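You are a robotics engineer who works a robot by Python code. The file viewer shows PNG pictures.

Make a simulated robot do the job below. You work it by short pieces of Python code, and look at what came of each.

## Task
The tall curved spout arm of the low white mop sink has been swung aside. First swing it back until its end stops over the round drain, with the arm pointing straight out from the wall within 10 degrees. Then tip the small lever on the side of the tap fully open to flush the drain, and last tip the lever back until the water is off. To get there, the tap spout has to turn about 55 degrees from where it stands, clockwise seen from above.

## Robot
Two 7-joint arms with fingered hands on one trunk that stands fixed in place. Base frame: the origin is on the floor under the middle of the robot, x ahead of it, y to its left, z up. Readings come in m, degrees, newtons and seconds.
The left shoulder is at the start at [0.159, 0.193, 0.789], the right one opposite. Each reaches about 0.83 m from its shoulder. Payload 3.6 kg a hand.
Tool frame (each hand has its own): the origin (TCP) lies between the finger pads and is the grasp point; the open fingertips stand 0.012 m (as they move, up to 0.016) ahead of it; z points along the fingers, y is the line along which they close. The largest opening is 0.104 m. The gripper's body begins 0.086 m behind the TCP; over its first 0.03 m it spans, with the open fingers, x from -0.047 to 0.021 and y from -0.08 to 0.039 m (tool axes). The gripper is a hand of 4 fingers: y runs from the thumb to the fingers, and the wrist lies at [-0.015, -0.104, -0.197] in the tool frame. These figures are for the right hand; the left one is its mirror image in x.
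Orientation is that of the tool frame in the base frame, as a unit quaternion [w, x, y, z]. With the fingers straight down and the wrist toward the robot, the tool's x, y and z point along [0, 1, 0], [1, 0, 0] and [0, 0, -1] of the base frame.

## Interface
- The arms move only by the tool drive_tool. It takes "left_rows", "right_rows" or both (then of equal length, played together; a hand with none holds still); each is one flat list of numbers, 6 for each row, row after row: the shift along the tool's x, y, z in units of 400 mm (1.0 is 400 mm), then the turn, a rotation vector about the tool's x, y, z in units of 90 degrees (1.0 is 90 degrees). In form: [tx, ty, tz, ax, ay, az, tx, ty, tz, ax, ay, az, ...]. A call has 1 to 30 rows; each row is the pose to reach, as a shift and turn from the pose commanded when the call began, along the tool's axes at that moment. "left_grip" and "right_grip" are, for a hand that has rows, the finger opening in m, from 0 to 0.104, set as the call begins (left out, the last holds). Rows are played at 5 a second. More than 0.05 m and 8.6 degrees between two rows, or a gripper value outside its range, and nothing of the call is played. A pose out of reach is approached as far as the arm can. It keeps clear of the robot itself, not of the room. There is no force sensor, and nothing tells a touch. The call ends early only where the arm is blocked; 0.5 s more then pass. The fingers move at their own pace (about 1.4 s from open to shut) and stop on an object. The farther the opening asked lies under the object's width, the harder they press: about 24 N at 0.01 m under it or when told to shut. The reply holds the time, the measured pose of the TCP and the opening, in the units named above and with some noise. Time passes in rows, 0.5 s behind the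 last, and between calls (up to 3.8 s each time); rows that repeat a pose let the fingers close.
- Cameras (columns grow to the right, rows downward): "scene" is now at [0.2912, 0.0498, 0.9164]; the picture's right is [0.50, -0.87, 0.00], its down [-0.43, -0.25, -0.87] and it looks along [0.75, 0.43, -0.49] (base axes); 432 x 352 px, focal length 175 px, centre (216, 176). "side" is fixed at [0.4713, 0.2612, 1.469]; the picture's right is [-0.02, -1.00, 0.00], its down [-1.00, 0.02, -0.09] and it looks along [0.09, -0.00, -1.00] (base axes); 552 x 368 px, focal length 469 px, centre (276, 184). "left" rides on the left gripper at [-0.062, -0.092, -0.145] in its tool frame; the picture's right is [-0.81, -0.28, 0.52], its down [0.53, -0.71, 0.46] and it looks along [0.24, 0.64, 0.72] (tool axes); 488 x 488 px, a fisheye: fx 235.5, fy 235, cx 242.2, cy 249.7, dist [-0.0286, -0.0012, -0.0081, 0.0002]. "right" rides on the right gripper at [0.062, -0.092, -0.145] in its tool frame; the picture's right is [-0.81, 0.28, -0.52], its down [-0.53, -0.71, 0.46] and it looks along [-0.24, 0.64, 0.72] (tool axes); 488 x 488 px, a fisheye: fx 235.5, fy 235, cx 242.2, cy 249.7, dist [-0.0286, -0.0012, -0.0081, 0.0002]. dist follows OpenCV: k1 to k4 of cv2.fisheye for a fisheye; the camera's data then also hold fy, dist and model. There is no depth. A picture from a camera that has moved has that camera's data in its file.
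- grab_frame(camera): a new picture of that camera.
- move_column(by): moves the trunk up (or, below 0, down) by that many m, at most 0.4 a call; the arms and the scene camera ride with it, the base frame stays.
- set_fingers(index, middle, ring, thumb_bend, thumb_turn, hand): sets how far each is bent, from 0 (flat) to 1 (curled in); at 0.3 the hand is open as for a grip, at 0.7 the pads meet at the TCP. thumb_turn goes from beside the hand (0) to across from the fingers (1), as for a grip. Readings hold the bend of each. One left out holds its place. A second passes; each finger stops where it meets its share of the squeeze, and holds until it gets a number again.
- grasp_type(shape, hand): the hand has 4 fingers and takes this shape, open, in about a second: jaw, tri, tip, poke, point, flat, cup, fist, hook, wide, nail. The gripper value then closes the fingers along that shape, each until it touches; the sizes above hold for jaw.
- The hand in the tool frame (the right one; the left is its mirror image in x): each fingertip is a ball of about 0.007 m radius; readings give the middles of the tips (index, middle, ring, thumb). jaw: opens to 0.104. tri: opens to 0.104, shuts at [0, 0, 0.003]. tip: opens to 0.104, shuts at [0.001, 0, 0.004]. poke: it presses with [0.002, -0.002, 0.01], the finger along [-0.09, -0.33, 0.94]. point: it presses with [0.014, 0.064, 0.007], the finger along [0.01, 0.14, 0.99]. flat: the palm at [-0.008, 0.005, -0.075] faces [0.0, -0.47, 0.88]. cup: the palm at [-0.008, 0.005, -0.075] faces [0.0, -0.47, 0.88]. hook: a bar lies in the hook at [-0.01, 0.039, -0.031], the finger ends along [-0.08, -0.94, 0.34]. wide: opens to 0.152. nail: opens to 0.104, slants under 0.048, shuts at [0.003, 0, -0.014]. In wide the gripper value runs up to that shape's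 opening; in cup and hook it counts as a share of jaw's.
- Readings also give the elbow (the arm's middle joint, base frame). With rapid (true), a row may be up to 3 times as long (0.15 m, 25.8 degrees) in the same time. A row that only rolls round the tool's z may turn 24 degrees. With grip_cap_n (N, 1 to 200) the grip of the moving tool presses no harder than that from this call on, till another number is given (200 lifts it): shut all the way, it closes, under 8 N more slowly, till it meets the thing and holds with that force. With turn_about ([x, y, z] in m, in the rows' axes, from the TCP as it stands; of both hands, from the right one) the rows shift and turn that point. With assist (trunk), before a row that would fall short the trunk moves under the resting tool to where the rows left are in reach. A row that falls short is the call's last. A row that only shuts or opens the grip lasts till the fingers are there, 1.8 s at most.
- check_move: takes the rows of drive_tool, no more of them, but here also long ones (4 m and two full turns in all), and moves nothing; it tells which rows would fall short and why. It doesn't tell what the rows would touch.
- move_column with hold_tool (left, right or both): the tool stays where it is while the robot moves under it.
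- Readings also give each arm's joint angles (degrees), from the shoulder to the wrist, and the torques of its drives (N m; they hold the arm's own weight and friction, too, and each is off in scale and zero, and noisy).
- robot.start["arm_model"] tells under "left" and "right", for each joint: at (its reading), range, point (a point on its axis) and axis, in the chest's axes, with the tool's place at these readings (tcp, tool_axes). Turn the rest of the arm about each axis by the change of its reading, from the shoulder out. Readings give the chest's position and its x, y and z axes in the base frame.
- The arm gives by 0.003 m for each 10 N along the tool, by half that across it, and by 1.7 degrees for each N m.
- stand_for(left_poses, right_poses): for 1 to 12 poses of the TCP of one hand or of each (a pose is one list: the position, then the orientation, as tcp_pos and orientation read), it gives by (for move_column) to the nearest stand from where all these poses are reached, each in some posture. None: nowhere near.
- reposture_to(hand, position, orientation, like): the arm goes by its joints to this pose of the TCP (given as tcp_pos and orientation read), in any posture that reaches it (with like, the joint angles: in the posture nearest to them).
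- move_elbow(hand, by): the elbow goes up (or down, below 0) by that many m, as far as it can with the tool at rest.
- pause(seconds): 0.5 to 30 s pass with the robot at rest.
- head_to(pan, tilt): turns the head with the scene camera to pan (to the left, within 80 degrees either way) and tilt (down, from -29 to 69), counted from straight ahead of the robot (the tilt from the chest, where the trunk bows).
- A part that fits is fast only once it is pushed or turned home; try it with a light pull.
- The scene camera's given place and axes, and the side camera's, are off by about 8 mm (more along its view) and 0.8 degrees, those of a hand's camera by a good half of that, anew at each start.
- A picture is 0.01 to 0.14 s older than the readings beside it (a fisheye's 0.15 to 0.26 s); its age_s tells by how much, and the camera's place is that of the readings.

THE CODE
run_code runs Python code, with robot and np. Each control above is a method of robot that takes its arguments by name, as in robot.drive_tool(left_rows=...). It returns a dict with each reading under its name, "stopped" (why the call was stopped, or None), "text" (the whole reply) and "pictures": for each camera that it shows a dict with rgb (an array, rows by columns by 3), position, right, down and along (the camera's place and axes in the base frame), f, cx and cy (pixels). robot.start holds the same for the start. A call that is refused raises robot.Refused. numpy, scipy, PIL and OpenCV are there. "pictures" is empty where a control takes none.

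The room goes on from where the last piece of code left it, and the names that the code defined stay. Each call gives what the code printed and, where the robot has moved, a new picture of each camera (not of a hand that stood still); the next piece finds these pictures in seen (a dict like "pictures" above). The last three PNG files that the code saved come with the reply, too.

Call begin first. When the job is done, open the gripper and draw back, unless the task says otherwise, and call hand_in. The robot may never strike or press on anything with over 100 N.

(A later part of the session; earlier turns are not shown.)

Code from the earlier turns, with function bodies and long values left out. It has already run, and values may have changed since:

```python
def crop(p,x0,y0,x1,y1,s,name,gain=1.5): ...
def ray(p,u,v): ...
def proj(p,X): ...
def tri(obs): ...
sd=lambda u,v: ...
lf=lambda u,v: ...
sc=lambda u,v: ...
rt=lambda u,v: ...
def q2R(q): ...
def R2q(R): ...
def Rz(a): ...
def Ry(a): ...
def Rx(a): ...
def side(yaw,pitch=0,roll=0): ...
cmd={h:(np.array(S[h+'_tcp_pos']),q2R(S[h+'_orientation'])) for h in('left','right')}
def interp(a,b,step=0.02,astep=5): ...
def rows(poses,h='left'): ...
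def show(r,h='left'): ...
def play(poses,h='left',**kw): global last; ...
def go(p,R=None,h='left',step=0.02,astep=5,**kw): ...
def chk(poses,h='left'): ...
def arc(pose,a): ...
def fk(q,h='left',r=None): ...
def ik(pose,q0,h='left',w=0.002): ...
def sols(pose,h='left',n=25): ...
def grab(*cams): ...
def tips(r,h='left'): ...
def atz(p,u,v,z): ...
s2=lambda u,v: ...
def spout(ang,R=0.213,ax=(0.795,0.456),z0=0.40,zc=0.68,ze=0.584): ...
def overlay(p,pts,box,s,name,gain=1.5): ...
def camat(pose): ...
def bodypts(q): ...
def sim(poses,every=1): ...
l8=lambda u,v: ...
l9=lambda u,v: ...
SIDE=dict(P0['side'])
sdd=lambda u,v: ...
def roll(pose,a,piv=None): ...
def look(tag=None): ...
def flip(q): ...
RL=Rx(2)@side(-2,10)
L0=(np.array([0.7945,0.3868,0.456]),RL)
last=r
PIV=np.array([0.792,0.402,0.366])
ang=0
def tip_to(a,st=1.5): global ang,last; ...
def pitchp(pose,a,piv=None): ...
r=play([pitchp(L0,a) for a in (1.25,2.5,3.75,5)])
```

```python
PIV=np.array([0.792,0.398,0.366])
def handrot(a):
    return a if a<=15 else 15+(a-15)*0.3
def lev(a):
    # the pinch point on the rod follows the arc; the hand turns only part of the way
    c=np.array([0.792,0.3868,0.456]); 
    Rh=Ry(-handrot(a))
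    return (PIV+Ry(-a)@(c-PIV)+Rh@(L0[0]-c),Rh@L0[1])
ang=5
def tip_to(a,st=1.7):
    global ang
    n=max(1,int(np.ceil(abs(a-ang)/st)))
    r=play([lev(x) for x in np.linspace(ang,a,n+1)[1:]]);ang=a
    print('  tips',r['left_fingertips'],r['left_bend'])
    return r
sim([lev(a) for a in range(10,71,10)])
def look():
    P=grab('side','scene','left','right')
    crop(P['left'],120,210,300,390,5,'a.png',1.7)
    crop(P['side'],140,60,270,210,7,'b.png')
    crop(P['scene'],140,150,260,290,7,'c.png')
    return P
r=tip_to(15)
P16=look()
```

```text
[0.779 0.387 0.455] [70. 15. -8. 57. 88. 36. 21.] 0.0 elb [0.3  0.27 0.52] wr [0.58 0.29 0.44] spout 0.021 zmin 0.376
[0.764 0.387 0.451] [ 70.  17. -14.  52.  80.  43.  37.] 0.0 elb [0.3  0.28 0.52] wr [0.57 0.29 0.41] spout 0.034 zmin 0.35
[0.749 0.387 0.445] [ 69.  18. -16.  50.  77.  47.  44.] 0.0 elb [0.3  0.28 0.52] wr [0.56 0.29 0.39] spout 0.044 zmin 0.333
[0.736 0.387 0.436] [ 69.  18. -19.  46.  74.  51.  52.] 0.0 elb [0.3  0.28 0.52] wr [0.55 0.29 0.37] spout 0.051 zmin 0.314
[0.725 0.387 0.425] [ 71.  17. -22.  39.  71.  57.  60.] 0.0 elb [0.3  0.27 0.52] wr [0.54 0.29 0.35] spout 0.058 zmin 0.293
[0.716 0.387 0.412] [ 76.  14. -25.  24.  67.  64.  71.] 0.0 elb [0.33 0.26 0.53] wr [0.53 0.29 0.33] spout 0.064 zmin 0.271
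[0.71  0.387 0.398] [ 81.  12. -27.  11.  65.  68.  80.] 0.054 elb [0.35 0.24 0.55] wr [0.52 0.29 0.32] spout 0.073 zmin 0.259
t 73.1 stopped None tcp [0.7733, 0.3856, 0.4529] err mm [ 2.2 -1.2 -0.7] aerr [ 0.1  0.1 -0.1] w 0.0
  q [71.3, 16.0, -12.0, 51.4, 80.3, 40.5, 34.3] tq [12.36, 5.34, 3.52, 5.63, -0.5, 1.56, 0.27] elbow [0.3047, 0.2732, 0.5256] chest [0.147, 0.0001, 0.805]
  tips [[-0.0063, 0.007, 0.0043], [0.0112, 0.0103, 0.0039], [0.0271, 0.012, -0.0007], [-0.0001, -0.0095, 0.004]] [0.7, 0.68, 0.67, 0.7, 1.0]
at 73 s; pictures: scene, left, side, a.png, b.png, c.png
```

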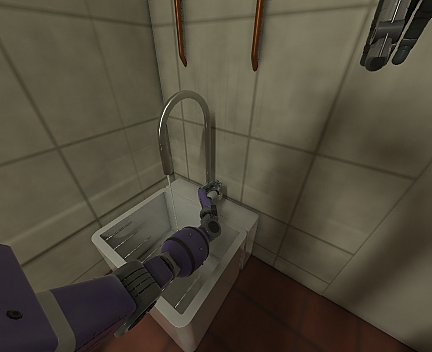

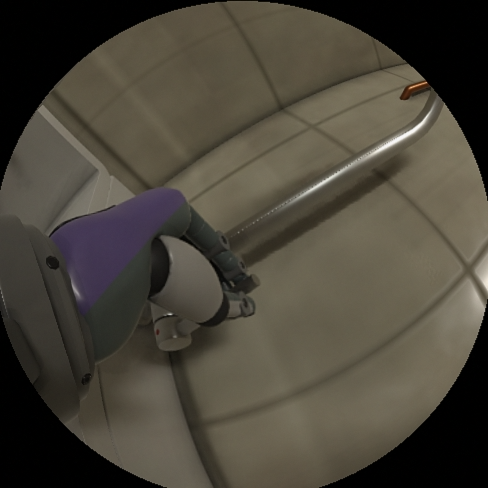

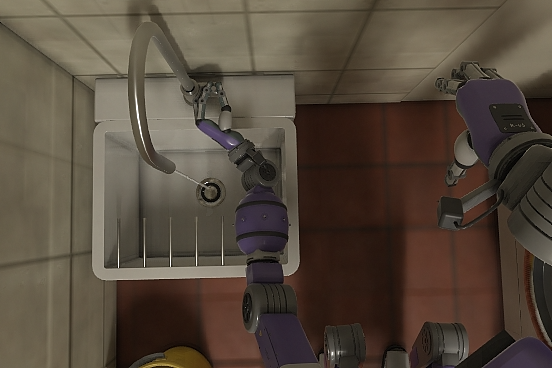

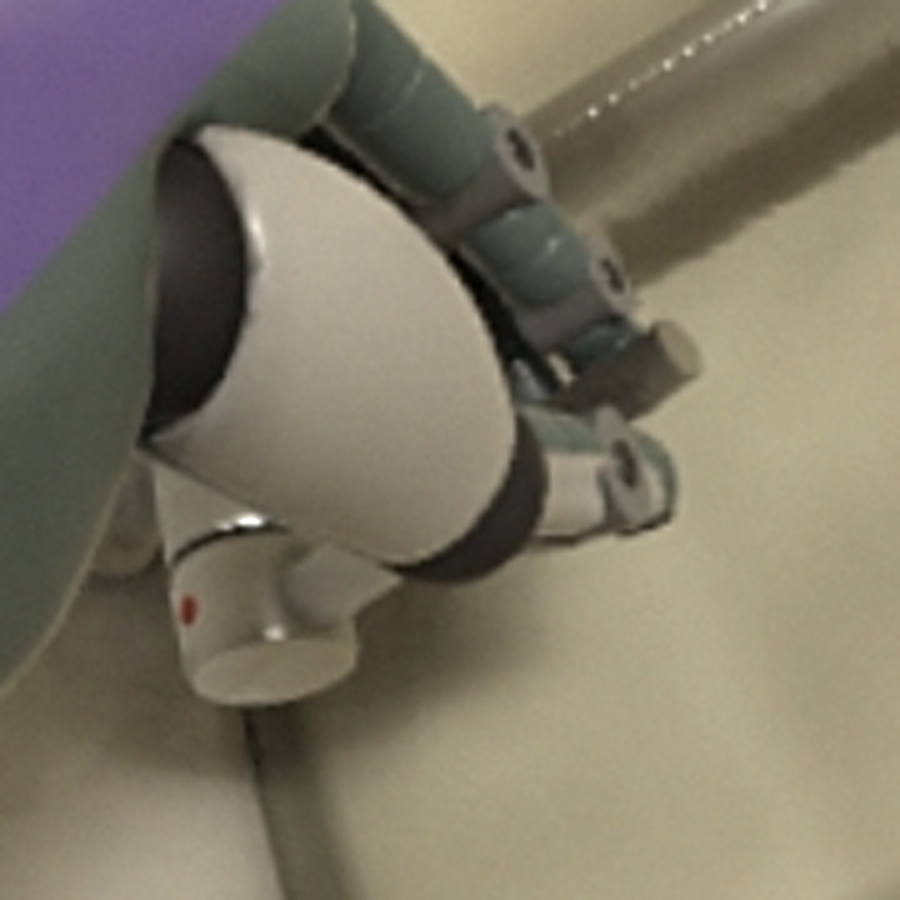

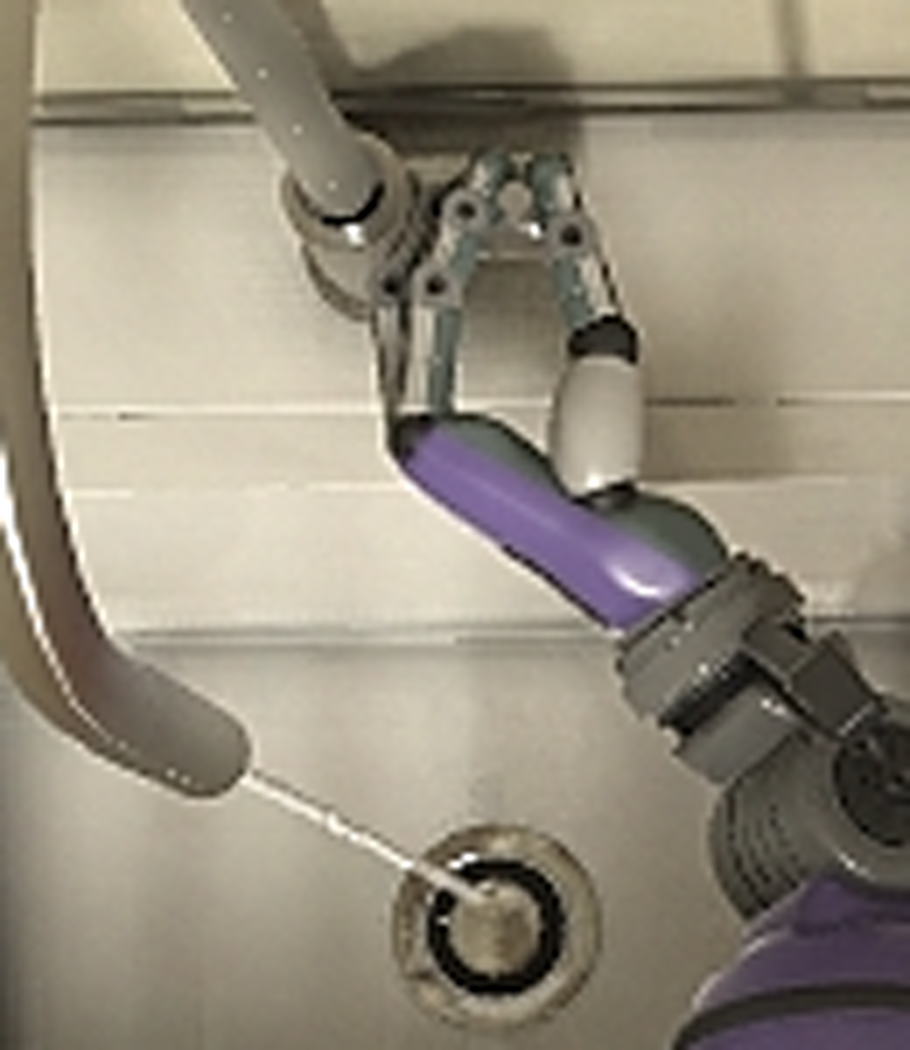

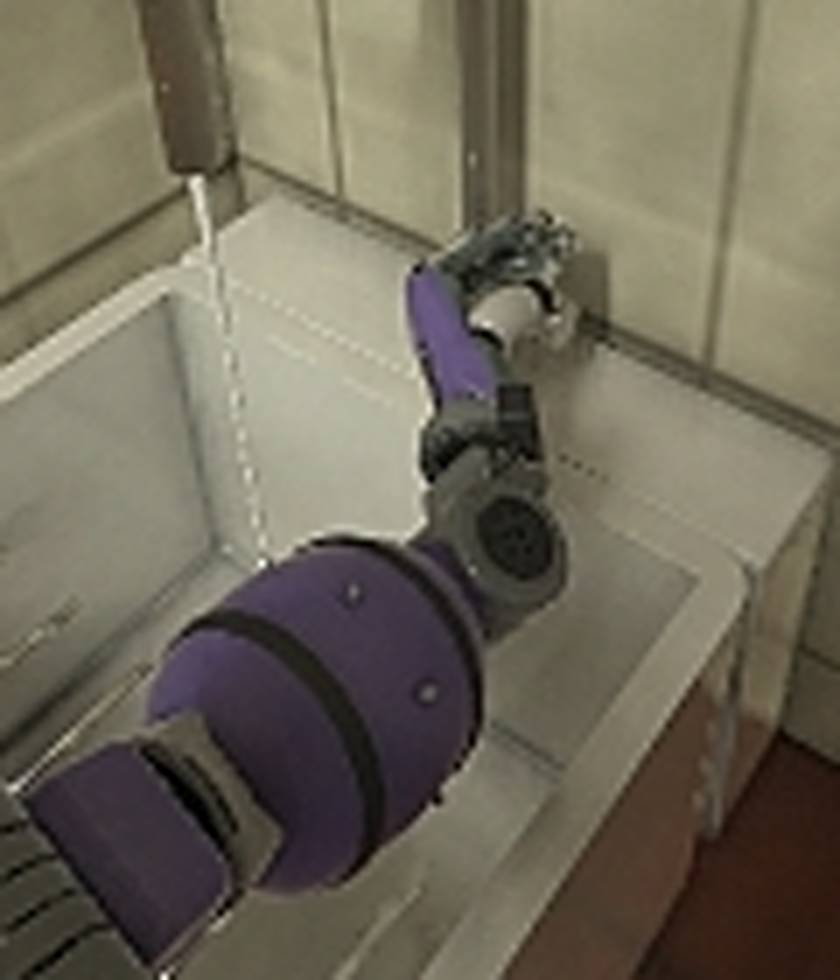

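```python
def lag(r):
    e=np.array(r['left_tcp_pos'])-cmd['left'][0]
    t=Ry(-ang)@np.array([1,0,0]);n=Ry(-ang)@np.array([0,0,1])
    return e@t*1000,e@n*1000
for a in (20,25,30):
    r=tip_to(a);lg=lag(r);print(a,'lag',np.round(lg,1))
    if lg[0]>4.5 or r['stopped']:break
P17=look()
```

```text
t 74.1 stopped None tcp [0.7659, 0.3854, 0.4511] err mm [ 2.3 -1.4 -0.2] aerr [ 0.  -0.  -0.3] w 0.0
  q [70.6, 16.5, -13.0, 51.1, 78.7, 42.0, 37.6] tq [10.85, 5.92, 4.23, 4.61, -0.14, 1.68, 0.19] elbow [0.3013, 0.2755, 0.5224] chest [0.1469, 0.0, 0.805]
  tips [[-0.0063, 0.007, 0.0043], [0.0112, 0.0103, 0.0039], [0.0271, 0.012, -0.0007], [-0.0001, -0.0095, 0.004]] [0.7, 0.68, 0.67, 0.7, 1.0]
20 lag [ 2.1 -1. ]
t 75.1 stopped None tcp [0.7576, 0.3842, 0.449] err mm [ 1.3 -2.6  0.7] aerr [ 0.1 -0.1 -0.2] w 0.0
  q [69.6, 16.8, -13.8, 51.1, 77.2, 43.9, 40.8] tq [10.61, 5.75, 3.8, 5.64, -0.34, 1.78, 0.18] elbow [0.2987, 0.2749, 0.521] chest [0.1469, 0.0001, 0.805]
  tips [[-0.0063, 0.007, 0.0043], [0.0109, 0.0109, 0.0034], [0.027, 0.0115, 0.0007], [-0.0001, -0.0095, 0.004]] [0.7, 0.67, 0.68, 0.7, 1.0]
25 lag [1.4 0.1]
t 76.3 stopped None tcp [0.7525, 0.3858, 0.4455] err mm [ 3.1 -1.   0.7] aerr [ 0.1 -0.2 -0. ] w 0.0
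  q [69.7, 16.8, -14.9, 49.3, 75.4, 46.2, 44.6] tq [9.05, 6.48, 4.58, 4.22, 0.2, 1.59, 0.09] elbow [0.2987, 0.2749, 0.521] chest [0.1468, -0.0001, 0.805]
  tips [[-0.0055, 0.0057, 0.0038], [0.0109, 0.0109, 0.0034], [0.026, 0.0096, -0.001], [-0.0001, -0.0095, 0.004]] [0.7, 0.67, 0.69, 0.7, 1.0]
30 lag [ 3.1 -0.9]
at 76 s; pictures: scene, left, side, a.png, b.png, c.png
```

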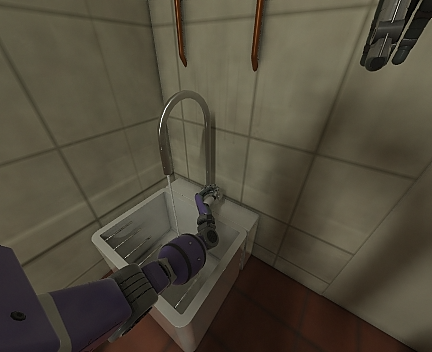

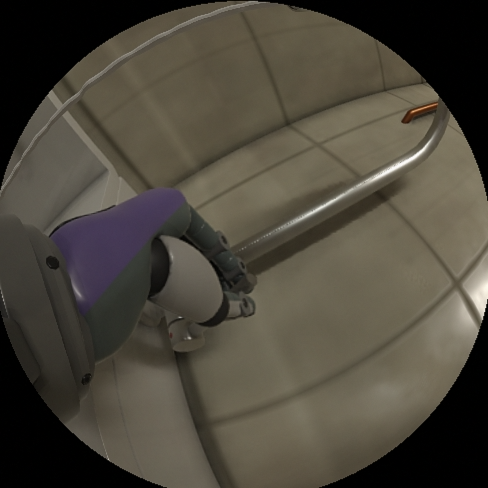

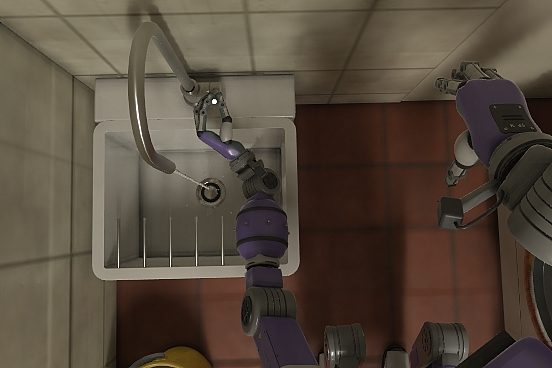

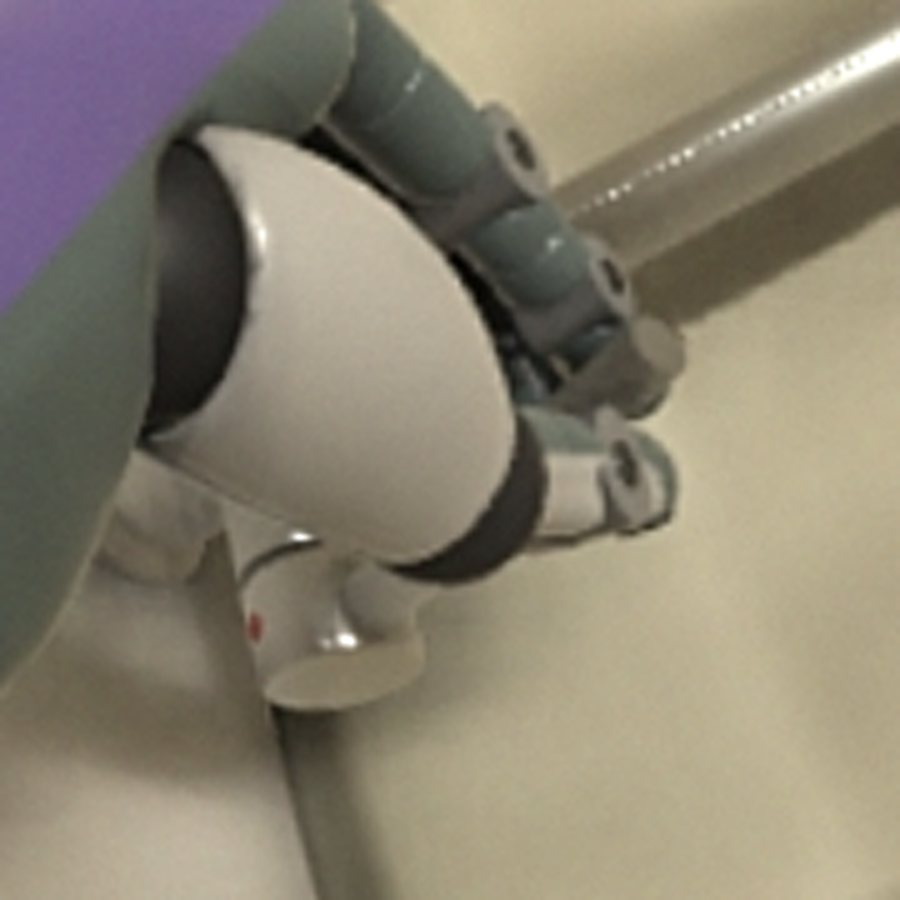

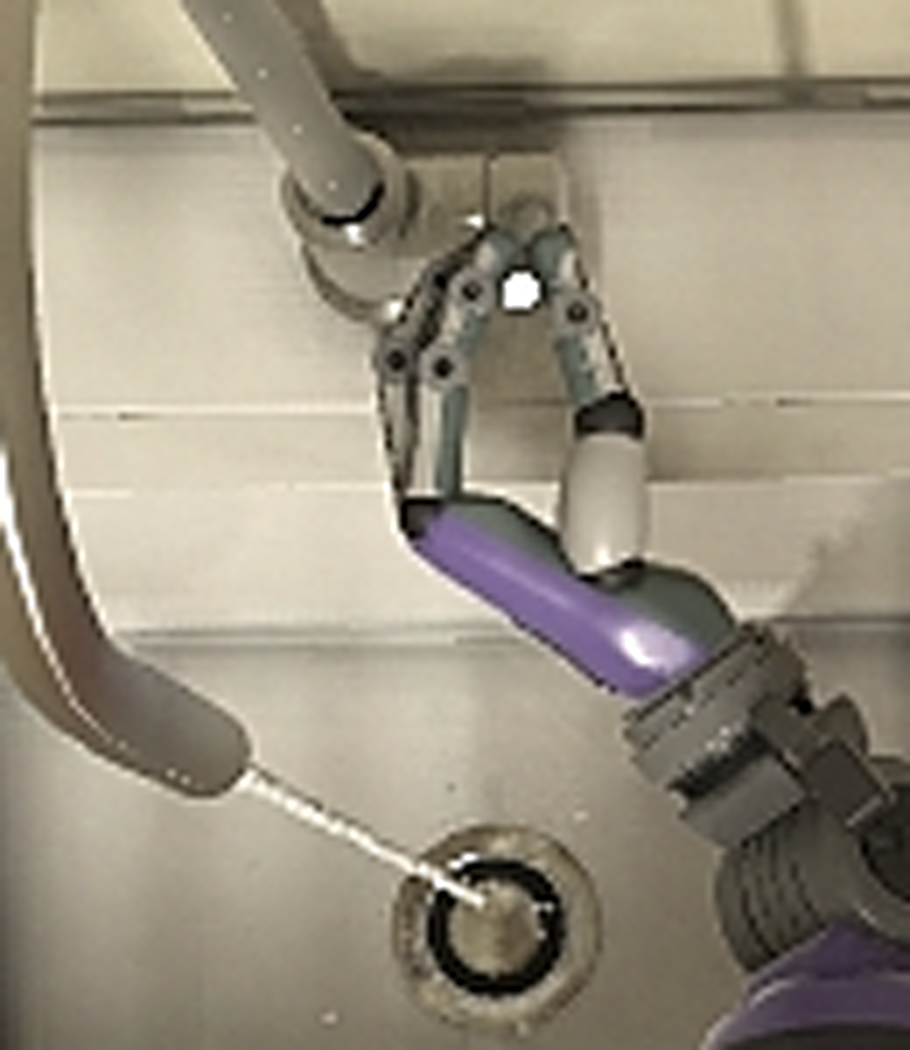

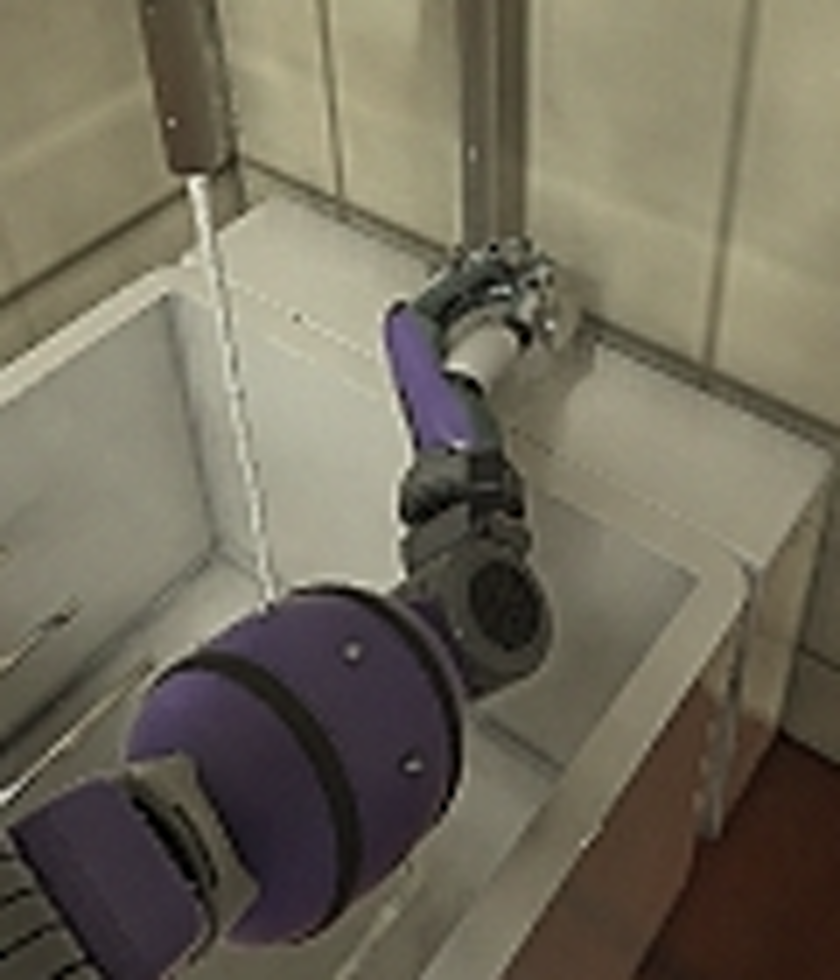

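```python
tip0=atz(SIDE,170+(345+.5)/8-.5,50+(205+.5)/8-.5,0.474);print('tip0',tip0)
def tip_px(a):
    piv=np.array([tip0[0],0.398,0.366]);return proj(SIDE,piv+Ry(-a)@(tip0-piv))
print({a:((tip_px(a)-[140,60]+.5)*7).round(0).tolist() for a in range(0,71,5)})
def handrot(a):
    return a if a<=15 else min(15+(a-15)*0.3,21)
for a in (33,36,39):
    r=tip_to(a,1.5);lg=lag(r);print(a,'lag',np.round(lg,1))
    if lg[0]>5 or r['stopped']:break
P18=look()
```

```text
tip0 [0.796  0.3878 0.474 ]
{0: [512.0, 110.0], 5: [513.0, 140.0], 10: [514.0, 170.0], 15: [515.0, 201.0], 20: [517.0, 232.0], 25: [519.0, 263.0], 30: [521.0, 293.0], 35: [523.0, 322.0], 40: [526.0, 349.0], 45: [529.0, 376.0], 50: [532.0, 401.0], 55: [535.0, 423.0], 60: [538.0, 444.0], 65: [542.0, 463.0], 70: [545.0, 479.0]}
t 77.0 stopped None tcp [0.7473, 0.3843, 0.4431] err mm [ 2.  -2.5  0.7] aerr [-0.   0.1 -0.2] w 0.0
  q [69.2, 17.0, -15.4, 49.0, 74.7, 47.2, 46.2] tq [9.41, 5.57, 3.59, 4.62, -0.18, 1.57, 0.18] elbow [0.2951, 0.2745, 0.5191] chest [0.1468, 0.0, 0.805]
  tips [[-0.0047, 0.0074, 0.0039], [0.0109, 0.0109, 0.0034], [0.0273, 0.0101, 0.0004], [-0.0001, -0.0095, 0.004]] [0.7, 0.67, 0.69, 0.7, 1.0]
33 lag [ 2.1 -0.4]
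t 78.0 stopped None tcp [0.744, 0.3849, 0.4405] err mm [ 2.6 -1.9  0.8] aerr [ 0.1 -0.2 -0.1] w 0.0
  q [69.2, 17.0, -16.0, 48.1, 73.7, 48.4, 48.4] tq [8.92, 5.26, 3.69, 4.18, 0.0, 1.45, 0.08] elbow [0.2951, 0.2745, 0.5191] chest [0.1468, 0.0, 0.805]
  tips [[-0.006, 0.0057, 0.0034], [0.0109, 0.0109, 0.0034], [0.0273, 0.0101, 0.0004], [-0.0001, -0.0095, 0.004]] [0.7, 0.67, 0.68, 0.7, 1.0]
36 lag [ 2.5 -0.9]
t 78.8 stopped None tcp [0.7411, 0.3854, 0.4384] err mm [ 3.4 -1.4  1.6] aerr [-0.1 -0.2 -0.2] w 0.0
  q [68.6, 17.1, -16.1, 48.3, 73.5, 48.7, 48.8] tq [8.66, 5.44, 3.79, 3.99, 0.02, 1.34, 0.05] elbow [0.2946, 0.2754, 0.516] chest [0.1468, 0.0, 0.805]
  tips [[-0.006, 0.0057, 0.0034], [0.0109, 0.0109, 0.0034], [0.0268, 0.008, 0.0005], [-0.0001, -0.0095, 0.004]] [0.7, 0.67, 0.7, 0.7, 1.0]
39 lag [ 3.6 -0.9]
at 79 s; pictures: scene, left, side, a.png, b.png, c.png
```

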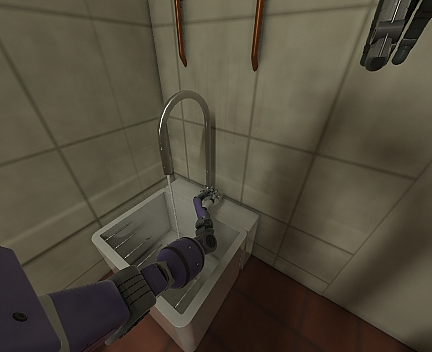

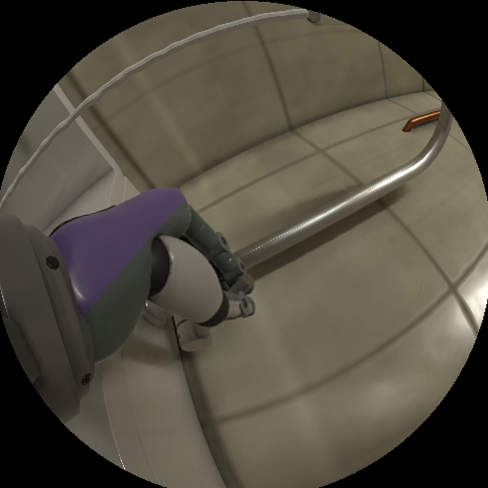

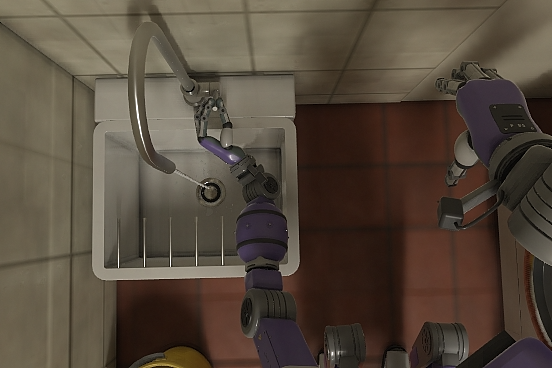

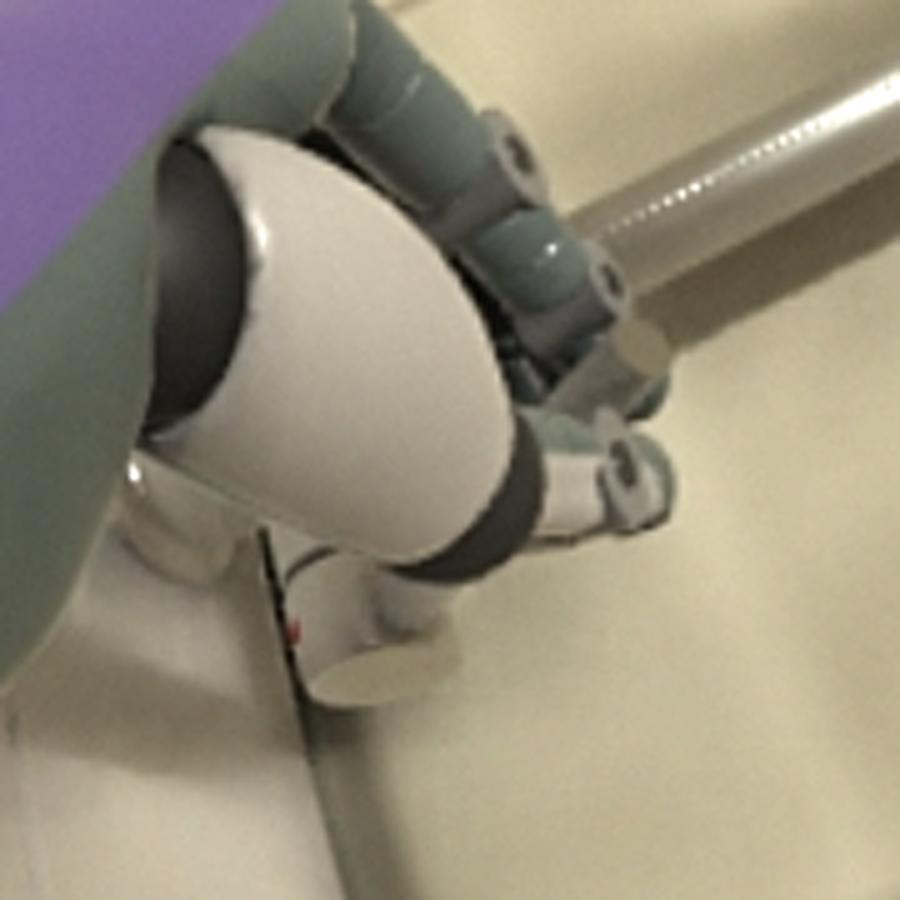

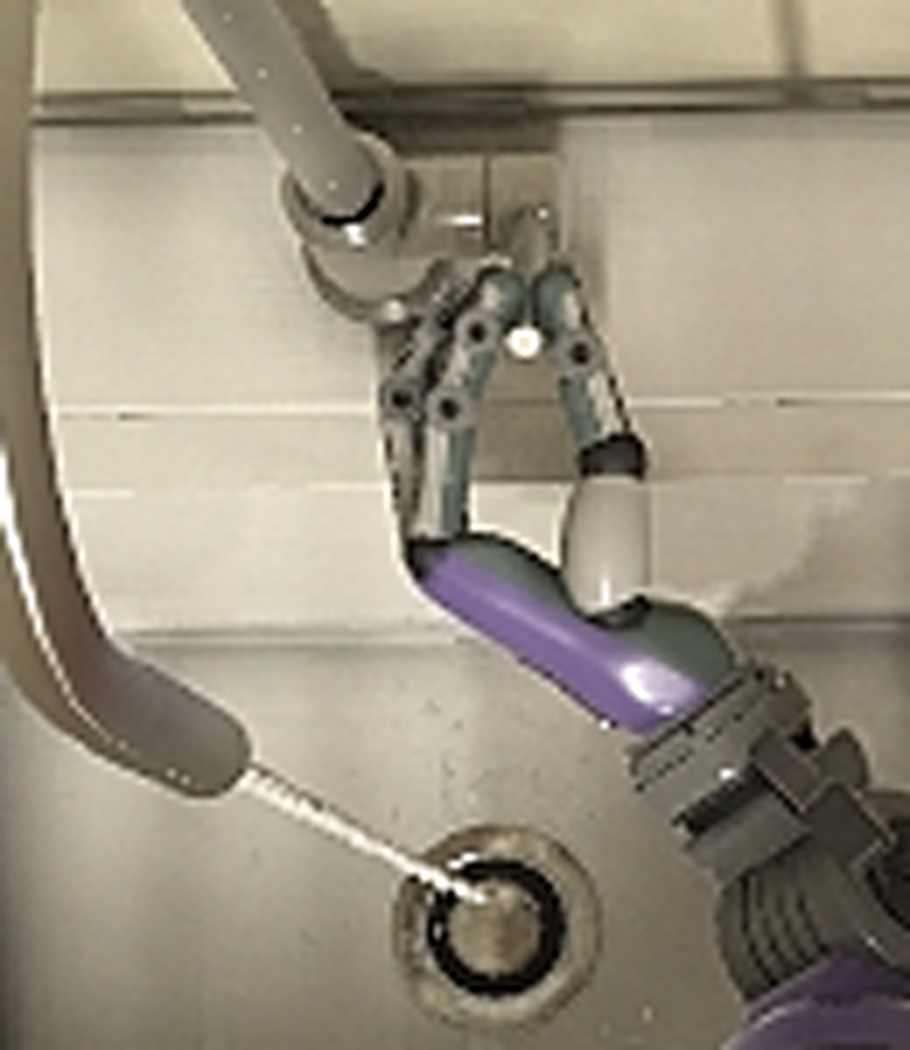

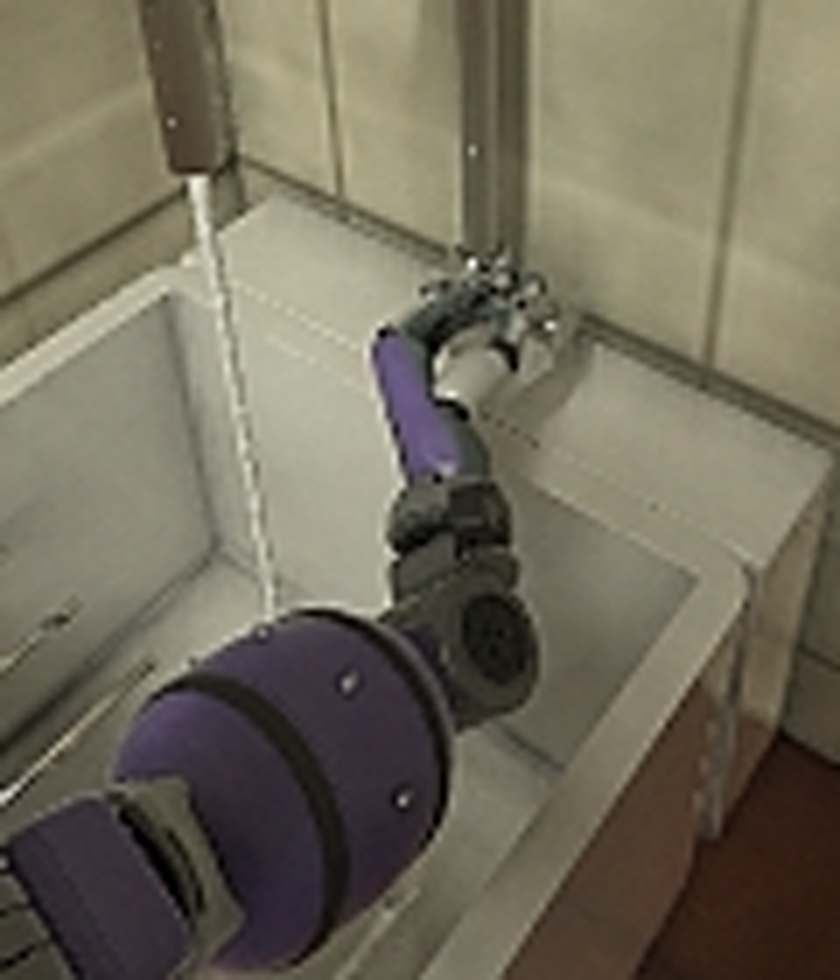

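```python
for a in (42,45,48):
    r=tip_to(a,1.5);lg=lag(r);print(a,'lag',np.round(lg,1),'wrist',fk(r['left_joint angles'])[2][5].round(3))
    if lg[0]>5.5 or r['stopped']:break
P19=look()
```

```text
t 79.4 stopped None tcp [0.7401, 0.3851, 0.4384] err mm [ 6.  -1.7  4.6] aerr [-0.  -0.5 -0.1] w 0.0
  q [68.4, 17.1, -16.1, 48.4, 73.4, 48.9, 49.0] tq [5.63, 4.14, 3.11, 2.42, 0.3, 1.42, 0.05] elbow [0.2939, 0.2775, 0.519] chest [0.1468, 0.0, 0.805]
  tips [[-0.0063, 0.0071, 0.0045], [0.0121, 0.0114, 0.0042], [0.0271, 0.0101, 0.0001], [-0.0001, -0.0095, 0.004]] [0.7, 0.66, 0.69, 0.7, 1.0]
42 lag [ 7.5 -0.6] wrist [0.547 0.287 0.38 ]
at 79 s; pictures: scene, side, a.png, b.png, c.png
```

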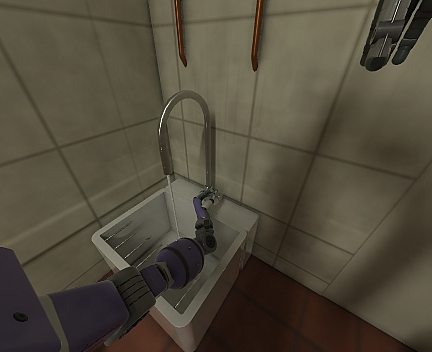

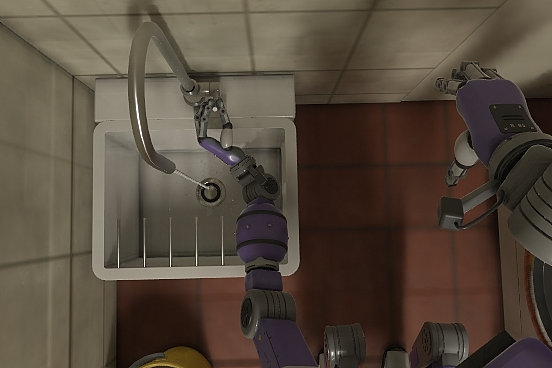

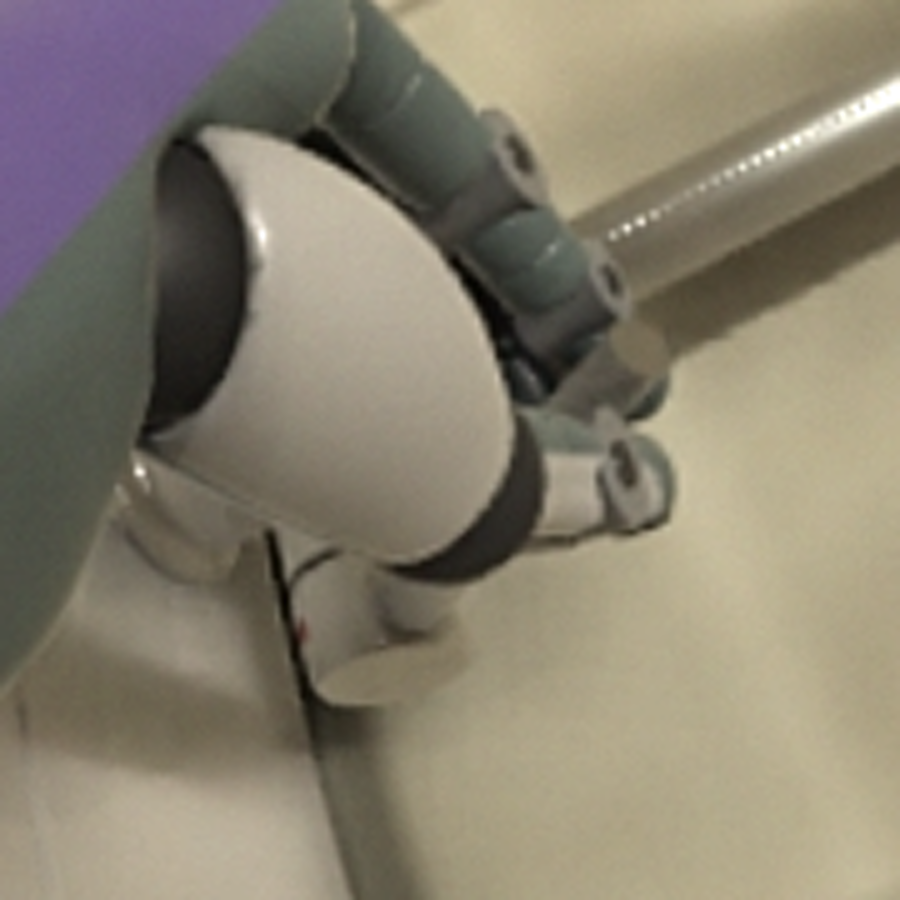

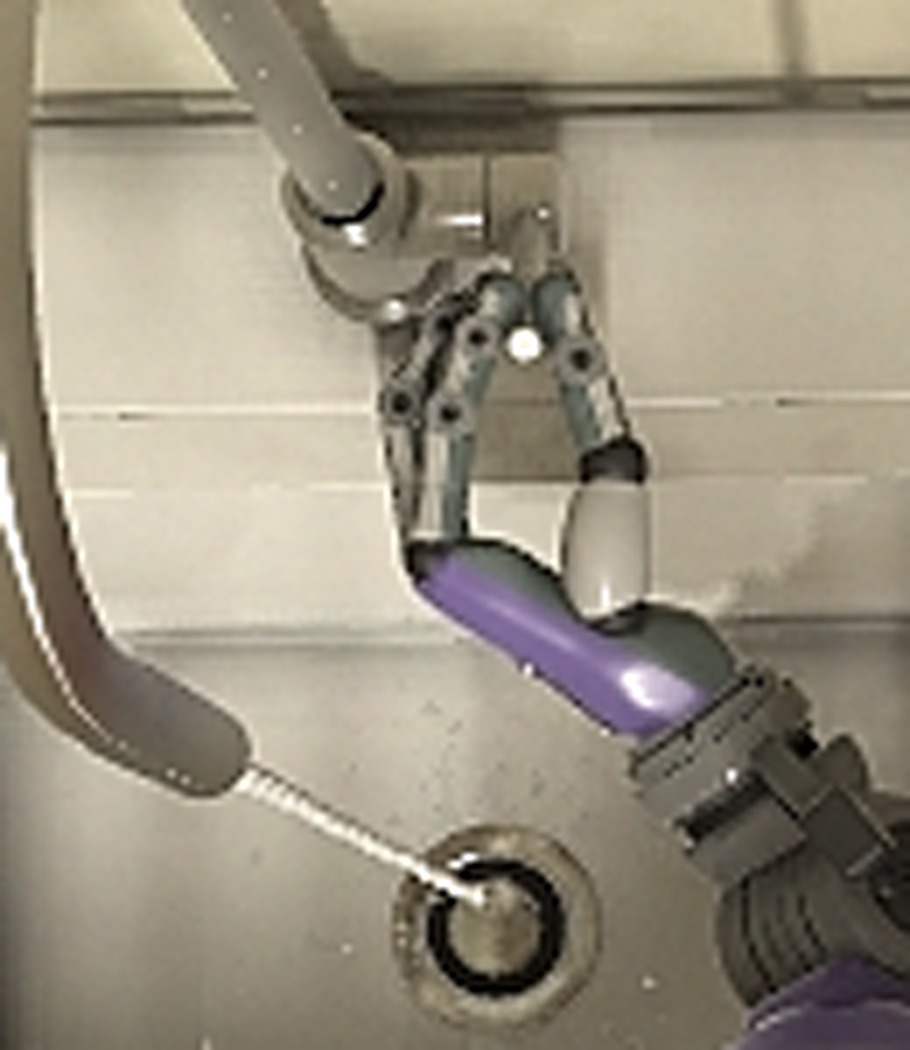

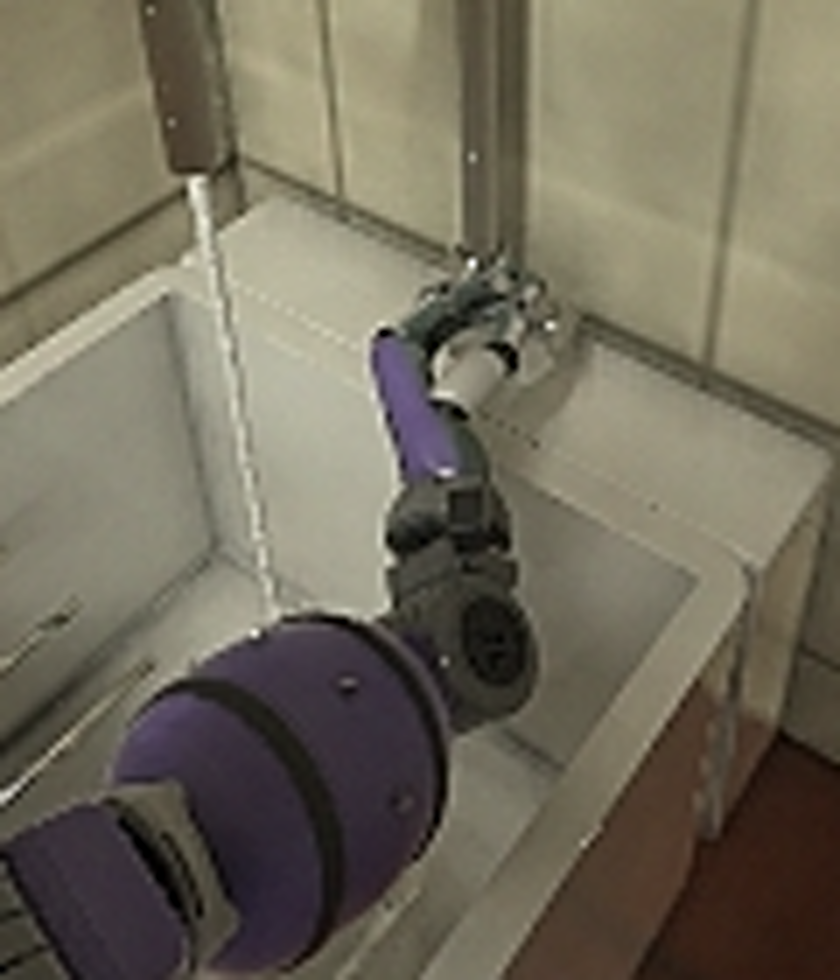

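```python
r=tip_to(44,1.0);print(np.round(lag(r),1))
P20=look()
r=tip_to(41.5,1.5);print(np.round(lag(r),1))
r=robot.pause(seconds=2.0);last=r;show(r)
P21=grab('side')
def blob(p):
    im=p['rgb'][100:118,208:222].astype(float).sum(2);w=np.clip(im-0.8*im.max(),0,None)
    yy,xx=np.mgrid[100:118,208:222];return round((w*xx).sum()/w.sum(),2),round((w*yy).sum()/w.sum(),2)
print([blob(p['side']) for p in (P18,P19,P20,P21)],[tip_px(a).round(2) for a in (38,39,40,41)])
```

```text
t 79.9 stopped None tcp [0.737, 0.3843, 0.4369] err mm [ 5.2 -2.5  5.3] aerr [-0.  -0.5 -0.1] w 0.0
  q [68.3, 17.1, -16.1, 48.5, 73.2, 49.0, 49.2] tq [3.83, 3.39, 2.7, 0.96, 0.56, 1.55, 0.13] elbow [0.2939, 0.2775, 0.519] chest [0.1468, -0.0001, 0.805]
  tips [[-0.0063, 0.0071, 0.0045], [0.0121, 0.0114, 0.0042], [0.0271, 0.0101, 0.0001], [-0.0001, -0.0095, 0.004]] [0.69, 0.66, 0.69, 0.7, 1.0]
[7.4 0.2]
t 80.8 stopped None tcp [0.7387, 0.3853, 0.4367] err mm [ 4.  -1.5  2.4] aerr [-0.1 -0.2 -0.2] w 0.0
  q [68.4, 17.1, -15.9, 48.5, 73.4, 48.8, 48.8] tq [7.04, 4.18, 3.27, 2.75, 0.25, 1.16, 0.0] elbow [0.2939, 0.2775, 0.519] chest [0.1467, -0.0001, 0.8051]
  tips [[-0.0063, 0.0071, 0.0045], [0.0121, 0.0114, 0.0042], [0.0271, 0.0101, 0.0001], [-0.0001, -0.0095, 0.004]] [0.7, 0.67, 0.69, 0.7, 1.0]
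[ 4.6 -0.9]
t 82.8 stopped None tcp [0.7387, 0.3852, 0.4368] err mm [ 4.  -1.6  2.5] aerr [-0.1 -0.3 -0.2] w 0.0
  q [68.3, 17.1, -15.9, 48.6, 73.4, 48.8, 48.8] tq [6.48, 4.45, 3.31, 2.87, 0.27, 1.1, 0.01] elbow [0.2939, 0.2775, 0.519] chest [0.1466, -0.0001, 0.8051]
[(np.float64(214.61), np.float64(108.24)), (np.float64(214.76), np.float64(108.66)), (np.float64(214.75), np.float64(108.66)), (np.float64(214.75), np.float64(108.66))] [array([214.47, 107.86]), array([214.55, 108.65]), array([214.63, 109.43]), array([214.71, 110.2 ])]
at 83 s; pictures: scene, side, a.png, b.png, c.png
```

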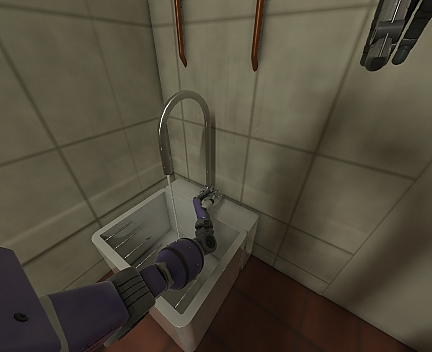

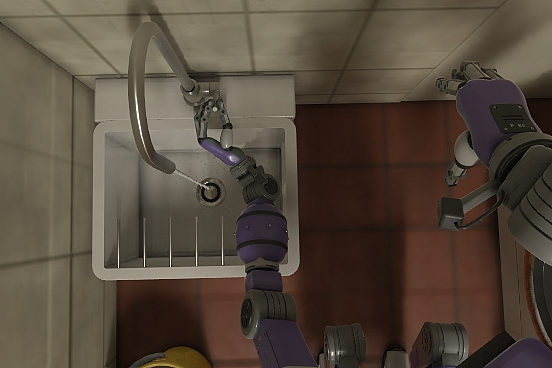

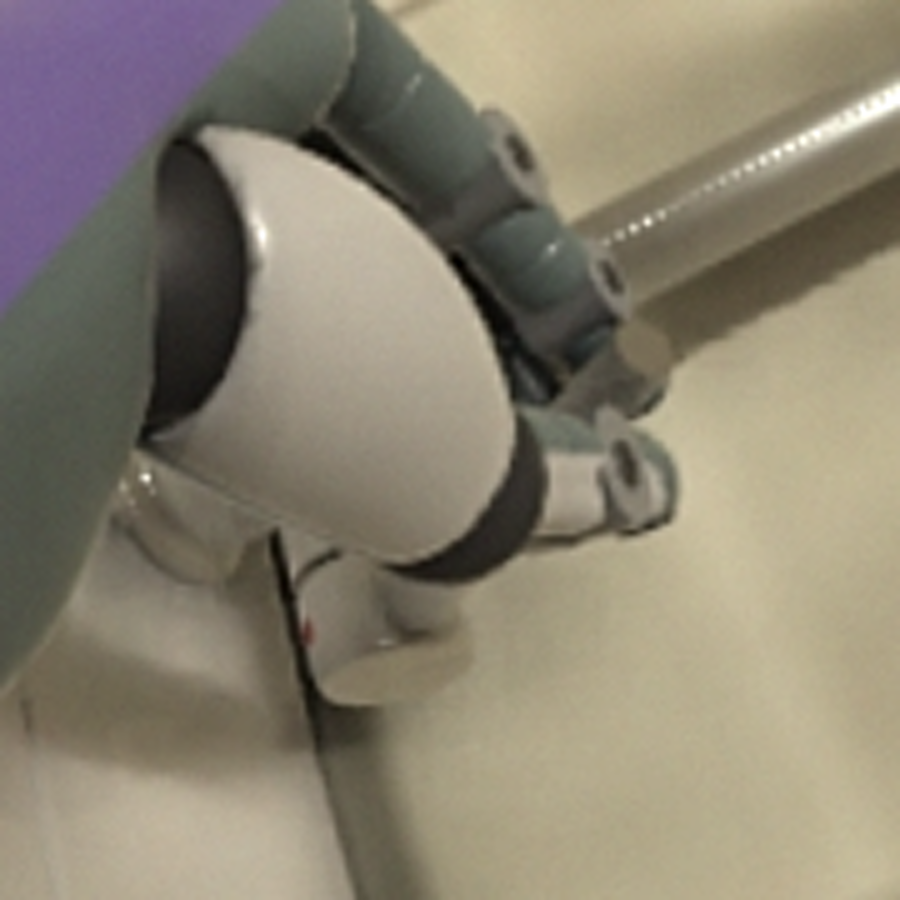

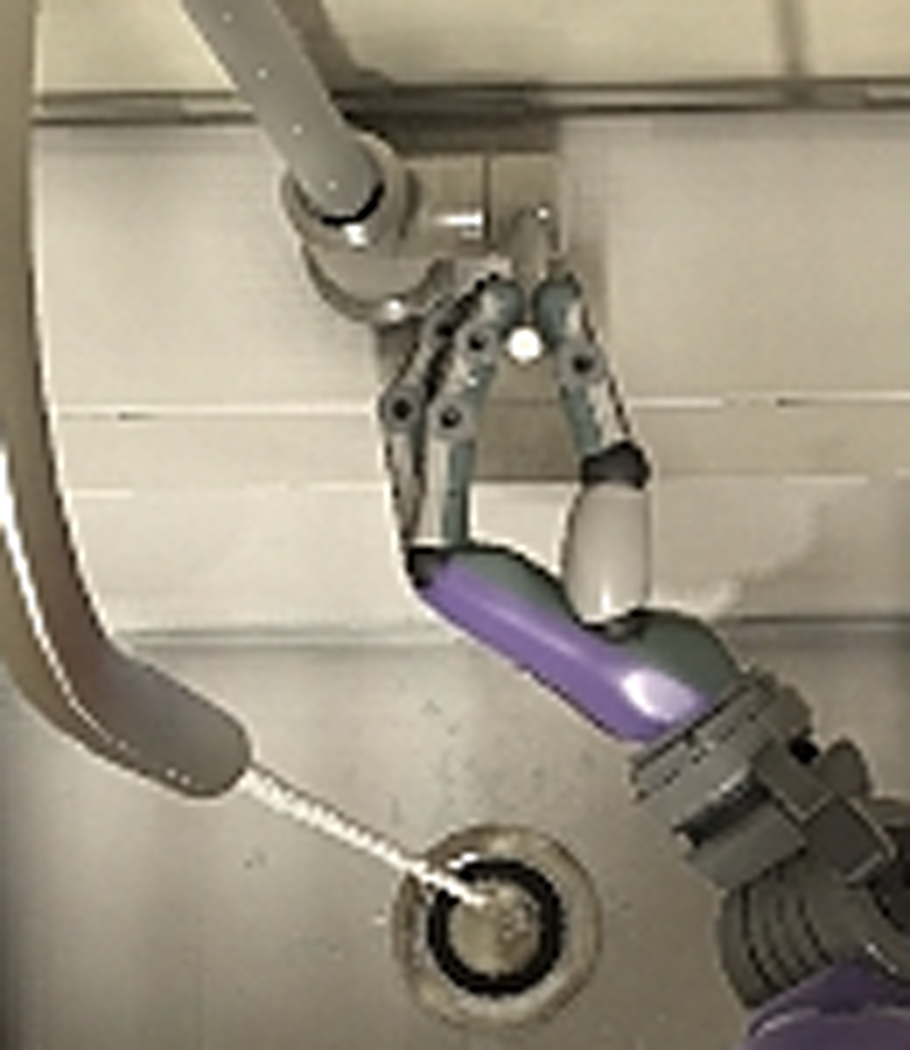

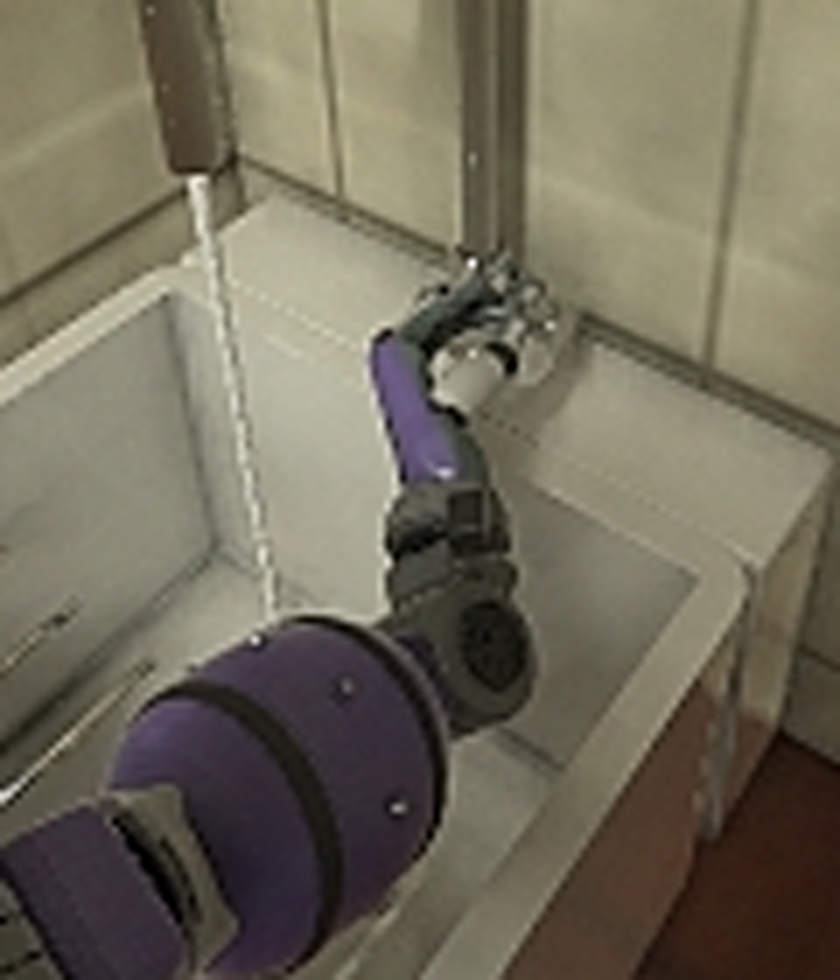

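```python
for a in (30,15,5):
    r=tip_to(a,1.7);print(a,np.round(lag(r),1))
P22=look()
```

```text
t 84.6 stopped None tcp [0.7479, 0.3864, 0.443] err mm [-1.5 -0.4 -1.8] aerr [-0.  -0.   0.1] w 0.0006
  q [69.0, 16.7, -14.4, 49.8, 74.9, 46.3, 44.8] tq [13.01, 5.33, 3.75, 4.78, -0.28, 1.13, 0.15] elbow [0.2939, 0.2765, 0.5185] chest [0.1466, 0.0, 0.8051]
  tips [[-0.0064, 0.0037, 0.0033], [0.0113, 0.0057, 0.0007], [0.027, 0.0109, 0.0005], [0.0011, -0.0054, 0.0033]] [0.71, 0.71, 0.67, 0.7, 1.0]
30 [-2.1 -0.8]
t 86.9 stopped None tcp [0.7708, 0.3874, 0.4534] err mm [-0.3  0.6 -0.2] aerr [ 0.  -0.3  0.1] w 0.0002
  q [70.9, 15.6, -10.6, 51.8, 79.1, 40.1, 34.5] tq [13.13, 3.99, 2.18, 5.75, -0.77, 0.74, 0.01] elbow [0.3063, 0.2704, 0.524] chest [0.1466, 0.0001, 0.8051]
  tips [[-0.0061, 0.0047, 0.0031], [0.0109, 0.0064, 0.0027], [0.0273, 0.0113, -0.0005], [0.0019, -0.0014, 0.0024]] [0.71, 0.7, 0.68, 0.7, 1.0]
15 [-0.4 -0.1]
t 88.4 stopped None tcp [0.7858, 0.3878, 0.4569] err mm [-0.8  1.   1. ] aerr [ 0.2 -0.2 -0.1] w 0.0002
  q [70.4, 12.9, -2.4, 59.7, 95.9, 31.1, 4.9] tq [12.82, 2.93, 2.22, 6.76, -0.58, 0.26, -0.03] elbow [0.3038, 0.2599, 0.5189] chest [0.1467, 0.0001, 0.8047]
  tips [[-0.0061, 0.0047, 0.0031], [0.0109, 0.0064, 0.0027], [0.0274, 0.0106, -0.0002], [0.0019, -0.0014, 0.0024]] [0.71, 0.7, 0.68, 0.7, 1.0]
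5 [-0.8  1.1]
at 88 s; pictures: scene, left, side, a.png, b.png, c.png
```

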